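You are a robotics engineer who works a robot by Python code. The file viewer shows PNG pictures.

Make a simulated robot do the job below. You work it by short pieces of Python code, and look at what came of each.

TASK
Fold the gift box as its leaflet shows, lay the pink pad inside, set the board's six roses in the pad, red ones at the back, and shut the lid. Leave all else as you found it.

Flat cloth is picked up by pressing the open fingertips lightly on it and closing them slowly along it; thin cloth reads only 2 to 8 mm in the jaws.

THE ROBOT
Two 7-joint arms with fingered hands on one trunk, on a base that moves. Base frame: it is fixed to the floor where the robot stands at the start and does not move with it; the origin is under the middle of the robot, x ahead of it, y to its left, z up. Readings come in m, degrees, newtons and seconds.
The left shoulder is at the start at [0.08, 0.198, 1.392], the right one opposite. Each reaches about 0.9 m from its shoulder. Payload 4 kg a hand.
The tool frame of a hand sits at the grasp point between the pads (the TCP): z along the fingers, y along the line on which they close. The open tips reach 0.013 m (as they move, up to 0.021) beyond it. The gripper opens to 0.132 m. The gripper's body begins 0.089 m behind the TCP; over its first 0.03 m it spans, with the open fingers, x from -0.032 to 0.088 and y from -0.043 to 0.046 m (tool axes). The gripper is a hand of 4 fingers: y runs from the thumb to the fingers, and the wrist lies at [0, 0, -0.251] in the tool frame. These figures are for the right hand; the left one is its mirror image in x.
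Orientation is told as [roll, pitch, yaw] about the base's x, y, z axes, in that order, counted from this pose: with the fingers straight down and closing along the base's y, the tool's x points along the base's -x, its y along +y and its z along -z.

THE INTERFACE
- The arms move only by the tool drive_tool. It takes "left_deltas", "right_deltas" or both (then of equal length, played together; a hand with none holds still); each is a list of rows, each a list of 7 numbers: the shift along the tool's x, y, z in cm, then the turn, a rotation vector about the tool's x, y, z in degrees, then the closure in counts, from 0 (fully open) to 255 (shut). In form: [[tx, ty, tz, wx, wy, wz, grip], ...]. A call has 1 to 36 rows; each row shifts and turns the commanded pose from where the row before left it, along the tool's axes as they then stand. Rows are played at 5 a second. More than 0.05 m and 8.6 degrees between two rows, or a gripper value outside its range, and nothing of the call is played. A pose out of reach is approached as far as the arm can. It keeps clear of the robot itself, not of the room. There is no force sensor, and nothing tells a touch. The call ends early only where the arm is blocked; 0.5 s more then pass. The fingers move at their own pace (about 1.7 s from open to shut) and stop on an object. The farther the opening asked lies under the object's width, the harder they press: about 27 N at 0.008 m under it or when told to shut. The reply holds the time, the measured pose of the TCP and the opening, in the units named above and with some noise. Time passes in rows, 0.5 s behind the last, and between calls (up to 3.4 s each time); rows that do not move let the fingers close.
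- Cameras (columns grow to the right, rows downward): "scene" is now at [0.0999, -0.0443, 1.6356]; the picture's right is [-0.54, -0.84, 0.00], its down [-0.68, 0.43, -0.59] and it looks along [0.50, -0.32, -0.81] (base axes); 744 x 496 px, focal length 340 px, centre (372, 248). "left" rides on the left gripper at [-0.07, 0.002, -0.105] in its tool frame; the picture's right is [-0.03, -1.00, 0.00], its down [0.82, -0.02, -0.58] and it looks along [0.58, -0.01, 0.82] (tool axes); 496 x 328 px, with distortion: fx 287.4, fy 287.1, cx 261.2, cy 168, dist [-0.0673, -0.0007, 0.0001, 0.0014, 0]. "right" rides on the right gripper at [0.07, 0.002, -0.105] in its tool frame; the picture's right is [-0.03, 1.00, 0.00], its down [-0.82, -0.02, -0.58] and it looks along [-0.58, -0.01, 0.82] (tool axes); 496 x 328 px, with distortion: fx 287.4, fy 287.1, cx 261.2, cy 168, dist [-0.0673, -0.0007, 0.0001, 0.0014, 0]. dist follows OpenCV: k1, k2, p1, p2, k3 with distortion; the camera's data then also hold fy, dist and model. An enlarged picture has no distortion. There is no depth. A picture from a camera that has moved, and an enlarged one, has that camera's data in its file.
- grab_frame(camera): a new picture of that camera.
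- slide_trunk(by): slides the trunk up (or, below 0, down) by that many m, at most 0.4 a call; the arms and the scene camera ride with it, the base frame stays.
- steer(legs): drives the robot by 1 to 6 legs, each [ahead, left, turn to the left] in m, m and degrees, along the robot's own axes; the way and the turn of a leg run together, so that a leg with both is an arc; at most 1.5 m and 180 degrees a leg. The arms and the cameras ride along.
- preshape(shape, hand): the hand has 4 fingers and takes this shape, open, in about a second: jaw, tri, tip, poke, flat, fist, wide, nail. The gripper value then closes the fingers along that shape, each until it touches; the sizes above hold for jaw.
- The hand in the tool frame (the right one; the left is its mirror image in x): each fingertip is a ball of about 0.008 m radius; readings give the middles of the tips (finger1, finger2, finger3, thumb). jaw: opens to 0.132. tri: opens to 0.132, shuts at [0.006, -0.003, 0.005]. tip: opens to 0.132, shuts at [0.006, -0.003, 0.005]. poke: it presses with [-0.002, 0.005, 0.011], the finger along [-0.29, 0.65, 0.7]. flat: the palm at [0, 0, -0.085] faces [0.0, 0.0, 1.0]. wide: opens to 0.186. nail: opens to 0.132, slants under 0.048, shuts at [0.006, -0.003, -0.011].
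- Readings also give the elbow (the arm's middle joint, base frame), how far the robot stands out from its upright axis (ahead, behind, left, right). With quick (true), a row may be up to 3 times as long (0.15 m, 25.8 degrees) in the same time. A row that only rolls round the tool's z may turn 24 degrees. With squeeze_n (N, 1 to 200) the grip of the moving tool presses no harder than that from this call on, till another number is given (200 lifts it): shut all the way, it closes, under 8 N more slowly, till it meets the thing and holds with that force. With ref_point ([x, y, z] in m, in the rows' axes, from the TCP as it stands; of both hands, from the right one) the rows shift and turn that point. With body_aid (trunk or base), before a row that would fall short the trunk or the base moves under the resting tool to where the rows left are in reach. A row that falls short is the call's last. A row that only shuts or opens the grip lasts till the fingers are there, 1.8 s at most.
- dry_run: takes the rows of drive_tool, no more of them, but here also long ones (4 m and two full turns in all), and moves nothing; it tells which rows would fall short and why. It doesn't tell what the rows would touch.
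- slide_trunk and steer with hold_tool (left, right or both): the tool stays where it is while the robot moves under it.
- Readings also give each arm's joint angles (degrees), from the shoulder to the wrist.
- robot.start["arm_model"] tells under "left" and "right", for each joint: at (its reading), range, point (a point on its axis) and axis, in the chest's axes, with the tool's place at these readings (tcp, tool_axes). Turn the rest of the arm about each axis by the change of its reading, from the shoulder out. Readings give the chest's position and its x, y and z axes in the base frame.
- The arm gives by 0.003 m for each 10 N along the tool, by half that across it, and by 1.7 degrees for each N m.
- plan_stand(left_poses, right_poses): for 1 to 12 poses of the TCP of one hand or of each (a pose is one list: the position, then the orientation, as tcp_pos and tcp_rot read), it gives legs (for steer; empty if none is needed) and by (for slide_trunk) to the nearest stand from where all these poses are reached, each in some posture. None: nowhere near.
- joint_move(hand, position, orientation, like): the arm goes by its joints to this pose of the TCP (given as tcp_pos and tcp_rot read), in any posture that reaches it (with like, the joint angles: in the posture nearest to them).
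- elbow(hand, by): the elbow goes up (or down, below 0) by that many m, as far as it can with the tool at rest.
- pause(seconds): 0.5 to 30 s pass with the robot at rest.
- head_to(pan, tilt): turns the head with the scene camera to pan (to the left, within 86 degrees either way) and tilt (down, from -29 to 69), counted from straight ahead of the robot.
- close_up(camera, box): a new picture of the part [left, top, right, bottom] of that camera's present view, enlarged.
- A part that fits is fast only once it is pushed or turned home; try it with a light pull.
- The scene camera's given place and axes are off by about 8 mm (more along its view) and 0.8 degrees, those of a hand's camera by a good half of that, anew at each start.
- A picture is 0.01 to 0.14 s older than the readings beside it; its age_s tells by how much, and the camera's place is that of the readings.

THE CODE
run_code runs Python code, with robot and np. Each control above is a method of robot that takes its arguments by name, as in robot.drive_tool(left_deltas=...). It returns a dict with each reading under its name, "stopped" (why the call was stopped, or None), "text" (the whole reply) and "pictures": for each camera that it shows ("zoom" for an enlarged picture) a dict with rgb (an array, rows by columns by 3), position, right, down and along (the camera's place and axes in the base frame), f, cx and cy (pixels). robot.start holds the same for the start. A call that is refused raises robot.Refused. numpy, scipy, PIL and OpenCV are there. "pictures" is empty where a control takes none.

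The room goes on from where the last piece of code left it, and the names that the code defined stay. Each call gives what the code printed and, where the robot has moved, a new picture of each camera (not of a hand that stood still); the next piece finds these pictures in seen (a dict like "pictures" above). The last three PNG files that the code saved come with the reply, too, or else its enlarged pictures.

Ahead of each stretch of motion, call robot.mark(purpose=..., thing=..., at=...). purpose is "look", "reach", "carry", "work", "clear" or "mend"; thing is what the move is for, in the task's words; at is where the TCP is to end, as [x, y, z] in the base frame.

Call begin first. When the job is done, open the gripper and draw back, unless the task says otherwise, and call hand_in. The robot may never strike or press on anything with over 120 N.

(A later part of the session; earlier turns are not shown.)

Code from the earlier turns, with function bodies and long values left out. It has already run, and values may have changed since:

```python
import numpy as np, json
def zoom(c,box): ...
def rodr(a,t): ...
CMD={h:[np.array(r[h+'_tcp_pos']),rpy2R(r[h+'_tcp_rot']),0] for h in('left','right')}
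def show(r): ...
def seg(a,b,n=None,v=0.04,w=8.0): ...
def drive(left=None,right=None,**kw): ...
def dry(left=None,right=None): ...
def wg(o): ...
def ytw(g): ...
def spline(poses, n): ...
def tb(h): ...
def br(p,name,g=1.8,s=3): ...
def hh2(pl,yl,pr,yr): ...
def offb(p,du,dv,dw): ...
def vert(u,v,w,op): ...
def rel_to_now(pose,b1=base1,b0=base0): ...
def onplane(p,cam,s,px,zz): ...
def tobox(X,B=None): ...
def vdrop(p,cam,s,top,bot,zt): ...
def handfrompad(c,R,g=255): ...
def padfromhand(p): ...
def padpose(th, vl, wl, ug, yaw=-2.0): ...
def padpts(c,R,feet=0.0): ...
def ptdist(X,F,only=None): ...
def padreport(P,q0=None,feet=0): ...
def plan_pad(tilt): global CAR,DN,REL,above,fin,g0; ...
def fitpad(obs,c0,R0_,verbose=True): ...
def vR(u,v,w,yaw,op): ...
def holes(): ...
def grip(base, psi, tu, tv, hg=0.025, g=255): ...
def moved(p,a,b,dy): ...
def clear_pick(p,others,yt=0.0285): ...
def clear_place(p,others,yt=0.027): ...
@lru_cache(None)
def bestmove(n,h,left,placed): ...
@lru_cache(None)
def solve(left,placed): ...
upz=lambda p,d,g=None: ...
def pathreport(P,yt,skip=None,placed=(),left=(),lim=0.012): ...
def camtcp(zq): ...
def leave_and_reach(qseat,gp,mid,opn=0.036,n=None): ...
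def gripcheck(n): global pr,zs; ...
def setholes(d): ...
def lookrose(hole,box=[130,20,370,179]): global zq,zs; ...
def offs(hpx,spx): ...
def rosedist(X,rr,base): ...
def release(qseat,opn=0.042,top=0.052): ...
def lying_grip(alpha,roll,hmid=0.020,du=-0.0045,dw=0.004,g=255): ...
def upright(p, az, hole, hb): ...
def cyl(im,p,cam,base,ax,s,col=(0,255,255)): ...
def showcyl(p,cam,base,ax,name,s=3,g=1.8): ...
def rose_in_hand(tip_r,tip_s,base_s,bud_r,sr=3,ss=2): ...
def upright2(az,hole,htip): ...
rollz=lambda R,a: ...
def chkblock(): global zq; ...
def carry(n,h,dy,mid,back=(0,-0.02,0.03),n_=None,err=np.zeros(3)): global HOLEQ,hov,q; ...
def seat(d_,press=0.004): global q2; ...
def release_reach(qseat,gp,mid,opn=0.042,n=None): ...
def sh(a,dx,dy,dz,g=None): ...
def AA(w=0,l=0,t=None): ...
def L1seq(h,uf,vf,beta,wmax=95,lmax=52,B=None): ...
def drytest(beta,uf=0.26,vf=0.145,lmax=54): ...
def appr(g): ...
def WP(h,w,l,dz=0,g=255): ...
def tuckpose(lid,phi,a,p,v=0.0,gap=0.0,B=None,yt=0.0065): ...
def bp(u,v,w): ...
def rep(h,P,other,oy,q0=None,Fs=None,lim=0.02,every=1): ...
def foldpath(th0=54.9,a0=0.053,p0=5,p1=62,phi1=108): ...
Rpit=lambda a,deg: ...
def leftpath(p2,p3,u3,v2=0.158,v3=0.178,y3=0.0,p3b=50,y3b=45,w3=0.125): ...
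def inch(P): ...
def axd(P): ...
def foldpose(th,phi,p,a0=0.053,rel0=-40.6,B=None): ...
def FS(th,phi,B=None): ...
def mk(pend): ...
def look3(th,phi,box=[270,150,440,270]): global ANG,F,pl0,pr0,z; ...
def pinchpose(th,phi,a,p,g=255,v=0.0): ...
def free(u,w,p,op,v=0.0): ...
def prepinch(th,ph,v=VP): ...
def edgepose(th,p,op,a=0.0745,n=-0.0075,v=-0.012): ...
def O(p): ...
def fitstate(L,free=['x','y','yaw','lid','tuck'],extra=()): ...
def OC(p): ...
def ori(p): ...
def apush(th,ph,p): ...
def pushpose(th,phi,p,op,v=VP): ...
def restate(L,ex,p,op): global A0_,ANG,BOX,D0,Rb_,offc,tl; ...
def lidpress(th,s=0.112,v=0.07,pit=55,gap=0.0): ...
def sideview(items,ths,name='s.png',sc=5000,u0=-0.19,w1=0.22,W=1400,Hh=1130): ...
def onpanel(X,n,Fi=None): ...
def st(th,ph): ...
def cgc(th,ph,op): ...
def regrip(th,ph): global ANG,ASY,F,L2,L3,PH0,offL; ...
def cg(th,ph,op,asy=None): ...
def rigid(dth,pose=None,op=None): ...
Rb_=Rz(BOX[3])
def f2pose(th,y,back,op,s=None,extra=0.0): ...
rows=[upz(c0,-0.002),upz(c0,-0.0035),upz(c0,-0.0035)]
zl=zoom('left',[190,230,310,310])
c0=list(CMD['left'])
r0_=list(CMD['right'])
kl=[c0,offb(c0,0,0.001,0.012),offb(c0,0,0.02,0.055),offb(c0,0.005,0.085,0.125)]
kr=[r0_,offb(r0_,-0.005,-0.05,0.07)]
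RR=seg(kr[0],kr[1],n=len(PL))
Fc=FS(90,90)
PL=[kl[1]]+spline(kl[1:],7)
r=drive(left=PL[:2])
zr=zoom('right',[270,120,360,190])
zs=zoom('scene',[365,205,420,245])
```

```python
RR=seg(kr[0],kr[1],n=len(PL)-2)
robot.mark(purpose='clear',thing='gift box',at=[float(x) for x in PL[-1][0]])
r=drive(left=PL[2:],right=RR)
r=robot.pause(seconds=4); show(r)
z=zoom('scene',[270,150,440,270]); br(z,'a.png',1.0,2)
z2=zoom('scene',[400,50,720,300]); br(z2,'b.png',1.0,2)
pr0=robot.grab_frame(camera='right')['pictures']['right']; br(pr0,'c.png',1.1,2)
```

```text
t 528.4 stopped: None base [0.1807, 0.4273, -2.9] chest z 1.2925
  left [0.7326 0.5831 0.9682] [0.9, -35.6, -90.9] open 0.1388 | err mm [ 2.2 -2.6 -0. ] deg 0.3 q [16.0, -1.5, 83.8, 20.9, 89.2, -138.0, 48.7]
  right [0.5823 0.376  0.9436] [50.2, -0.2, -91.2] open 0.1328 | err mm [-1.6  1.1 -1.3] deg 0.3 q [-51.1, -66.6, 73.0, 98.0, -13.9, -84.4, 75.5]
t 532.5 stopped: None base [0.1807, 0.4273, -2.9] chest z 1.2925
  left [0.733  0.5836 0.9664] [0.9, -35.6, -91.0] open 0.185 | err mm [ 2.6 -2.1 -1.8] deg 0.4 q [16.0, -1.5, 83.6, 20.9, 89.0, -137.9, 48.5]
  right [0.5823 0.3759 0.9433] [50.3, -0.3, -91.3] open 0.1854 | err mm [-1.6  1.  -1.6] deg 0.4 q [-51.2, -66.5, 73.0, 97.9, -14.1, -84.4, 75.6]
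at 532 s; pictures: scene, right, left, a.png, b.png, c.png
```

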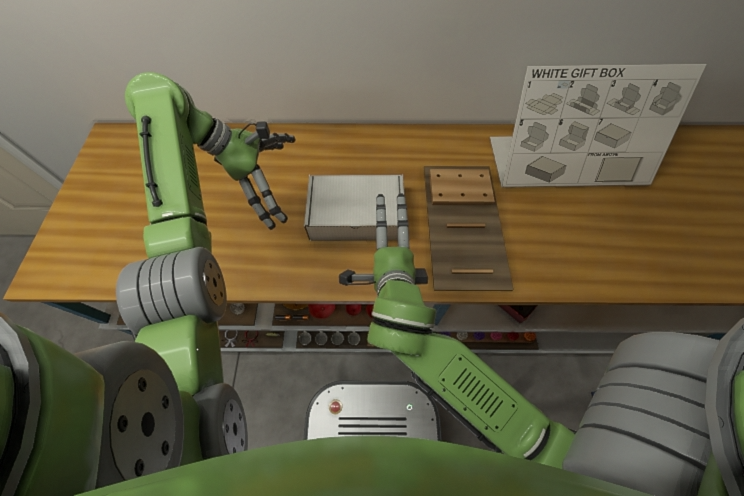

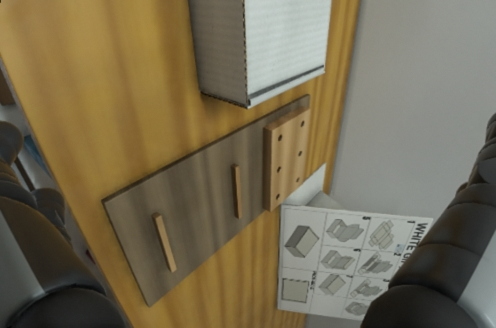

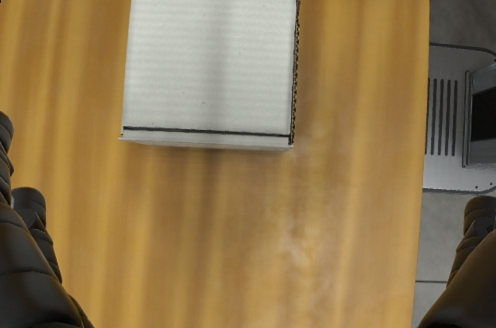

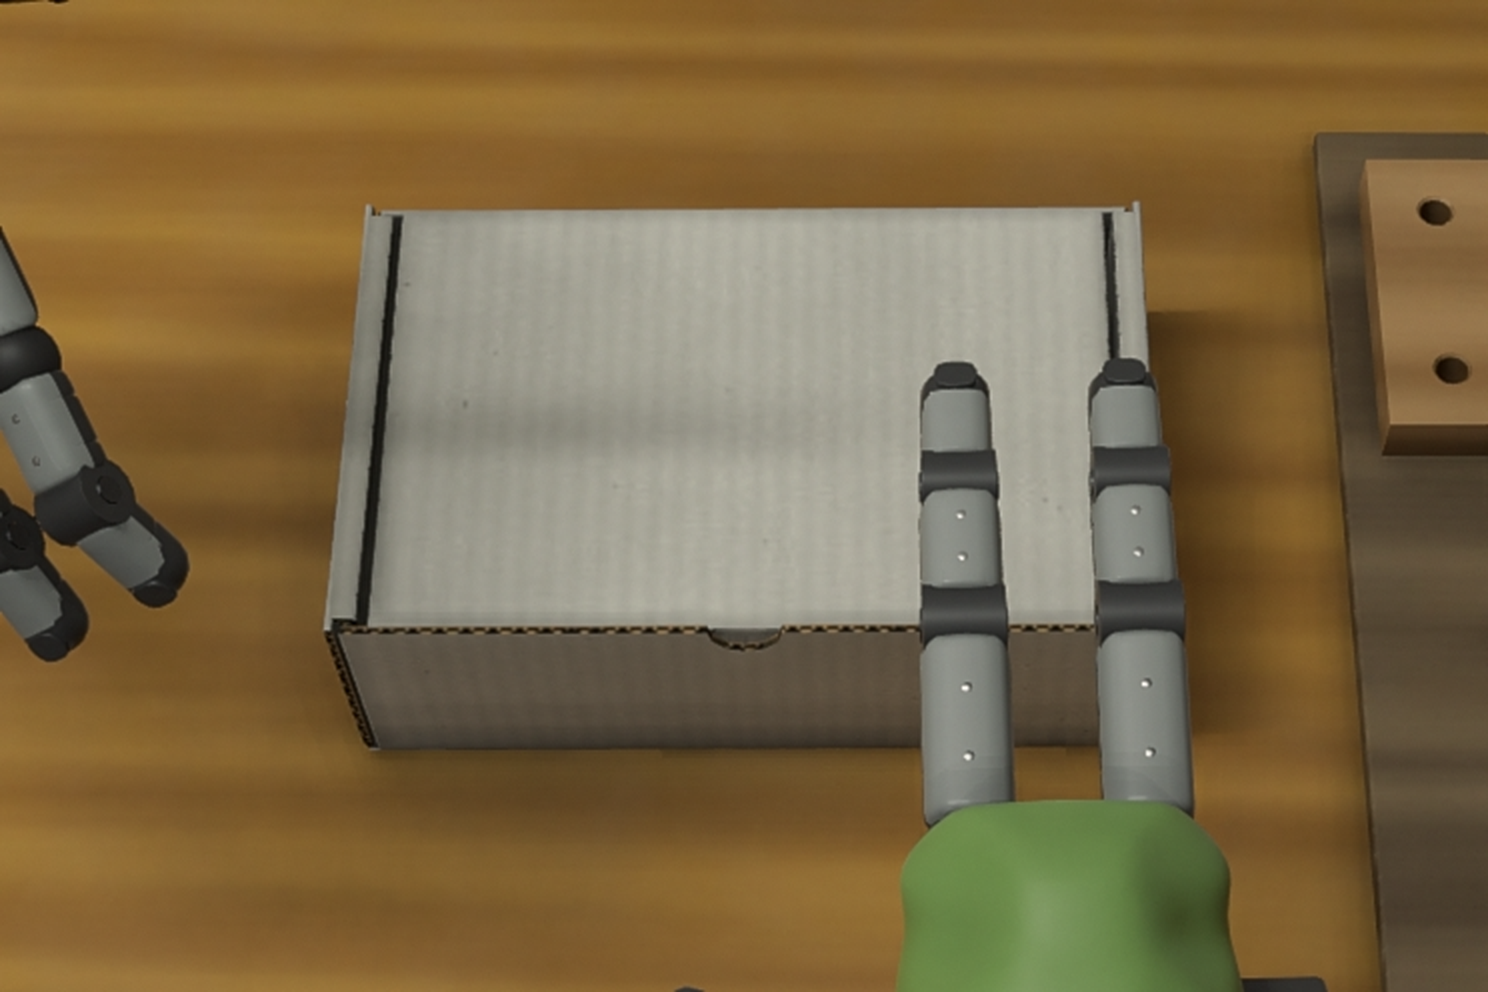

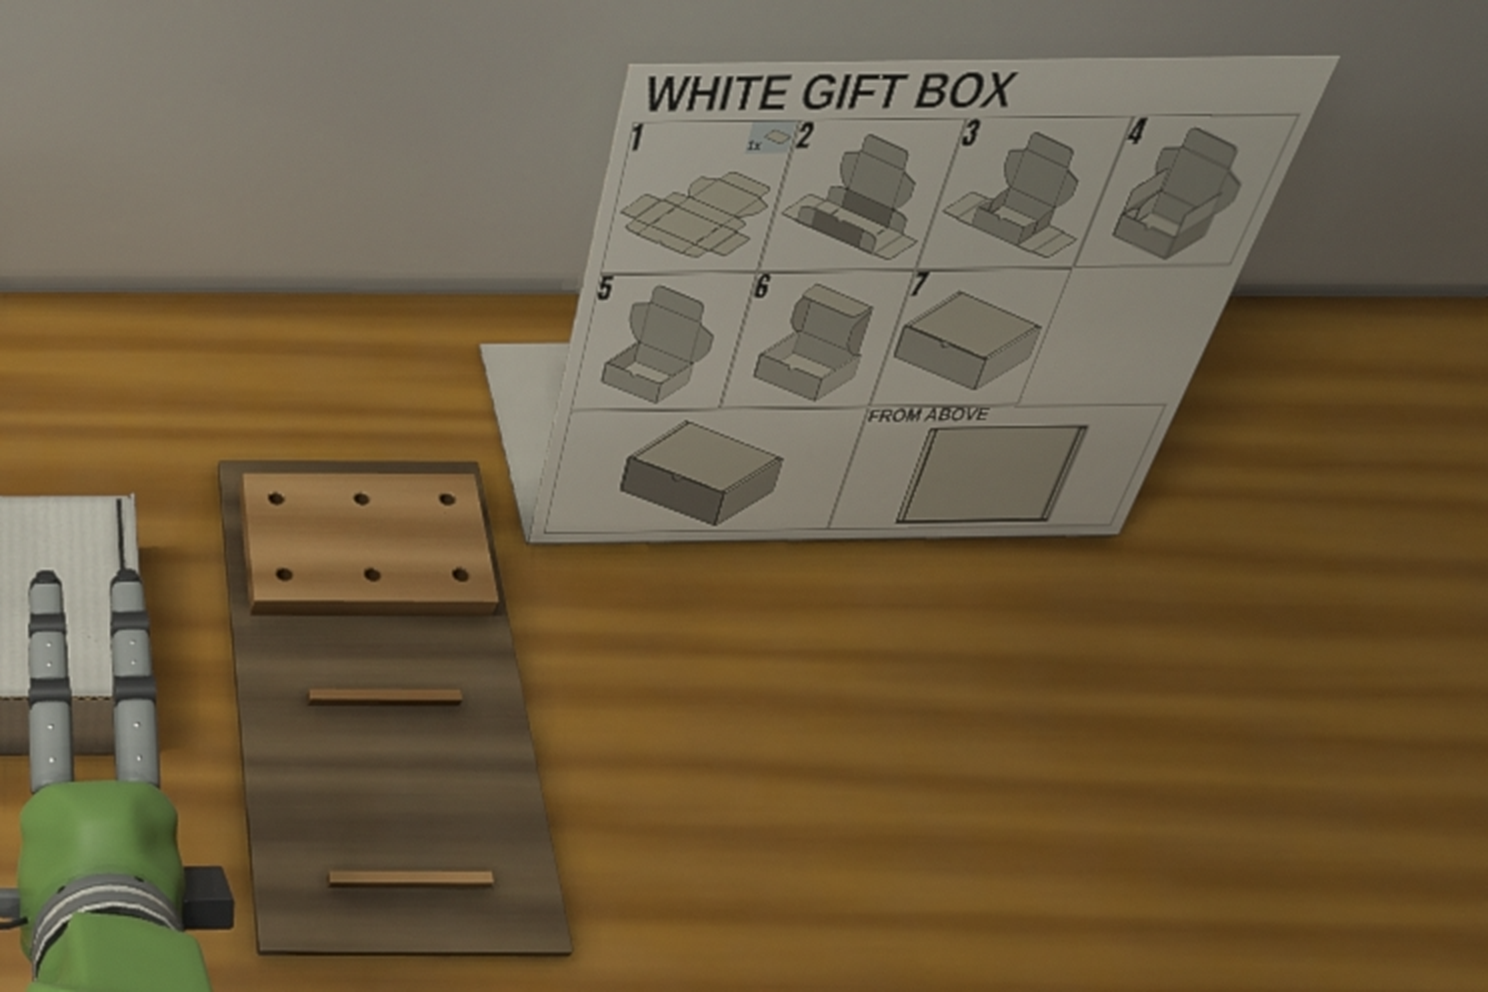

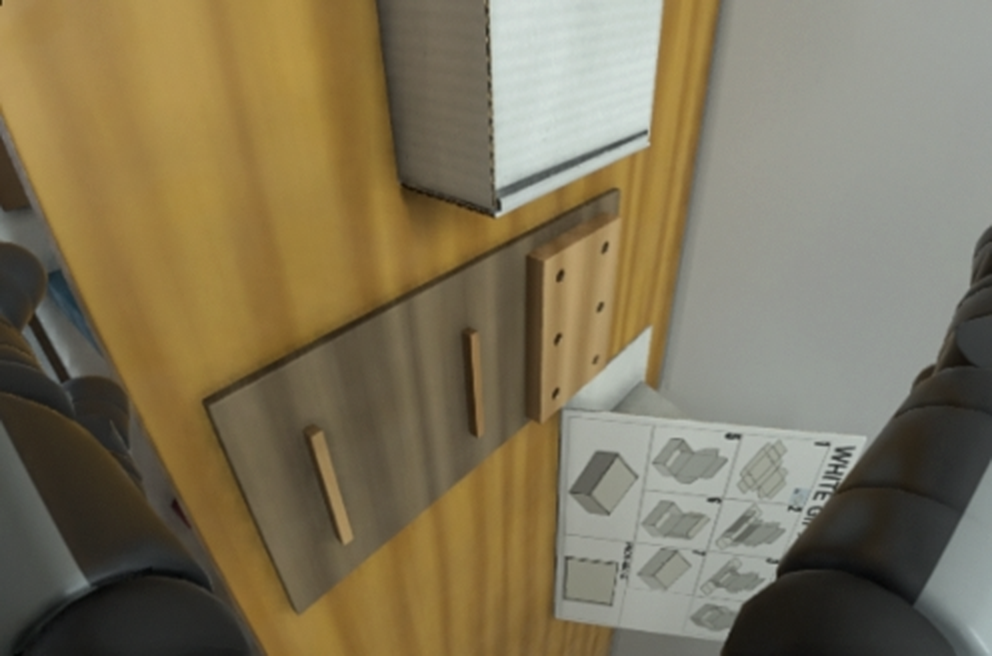

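Request:
hand_in()

```text
Handed in.
```

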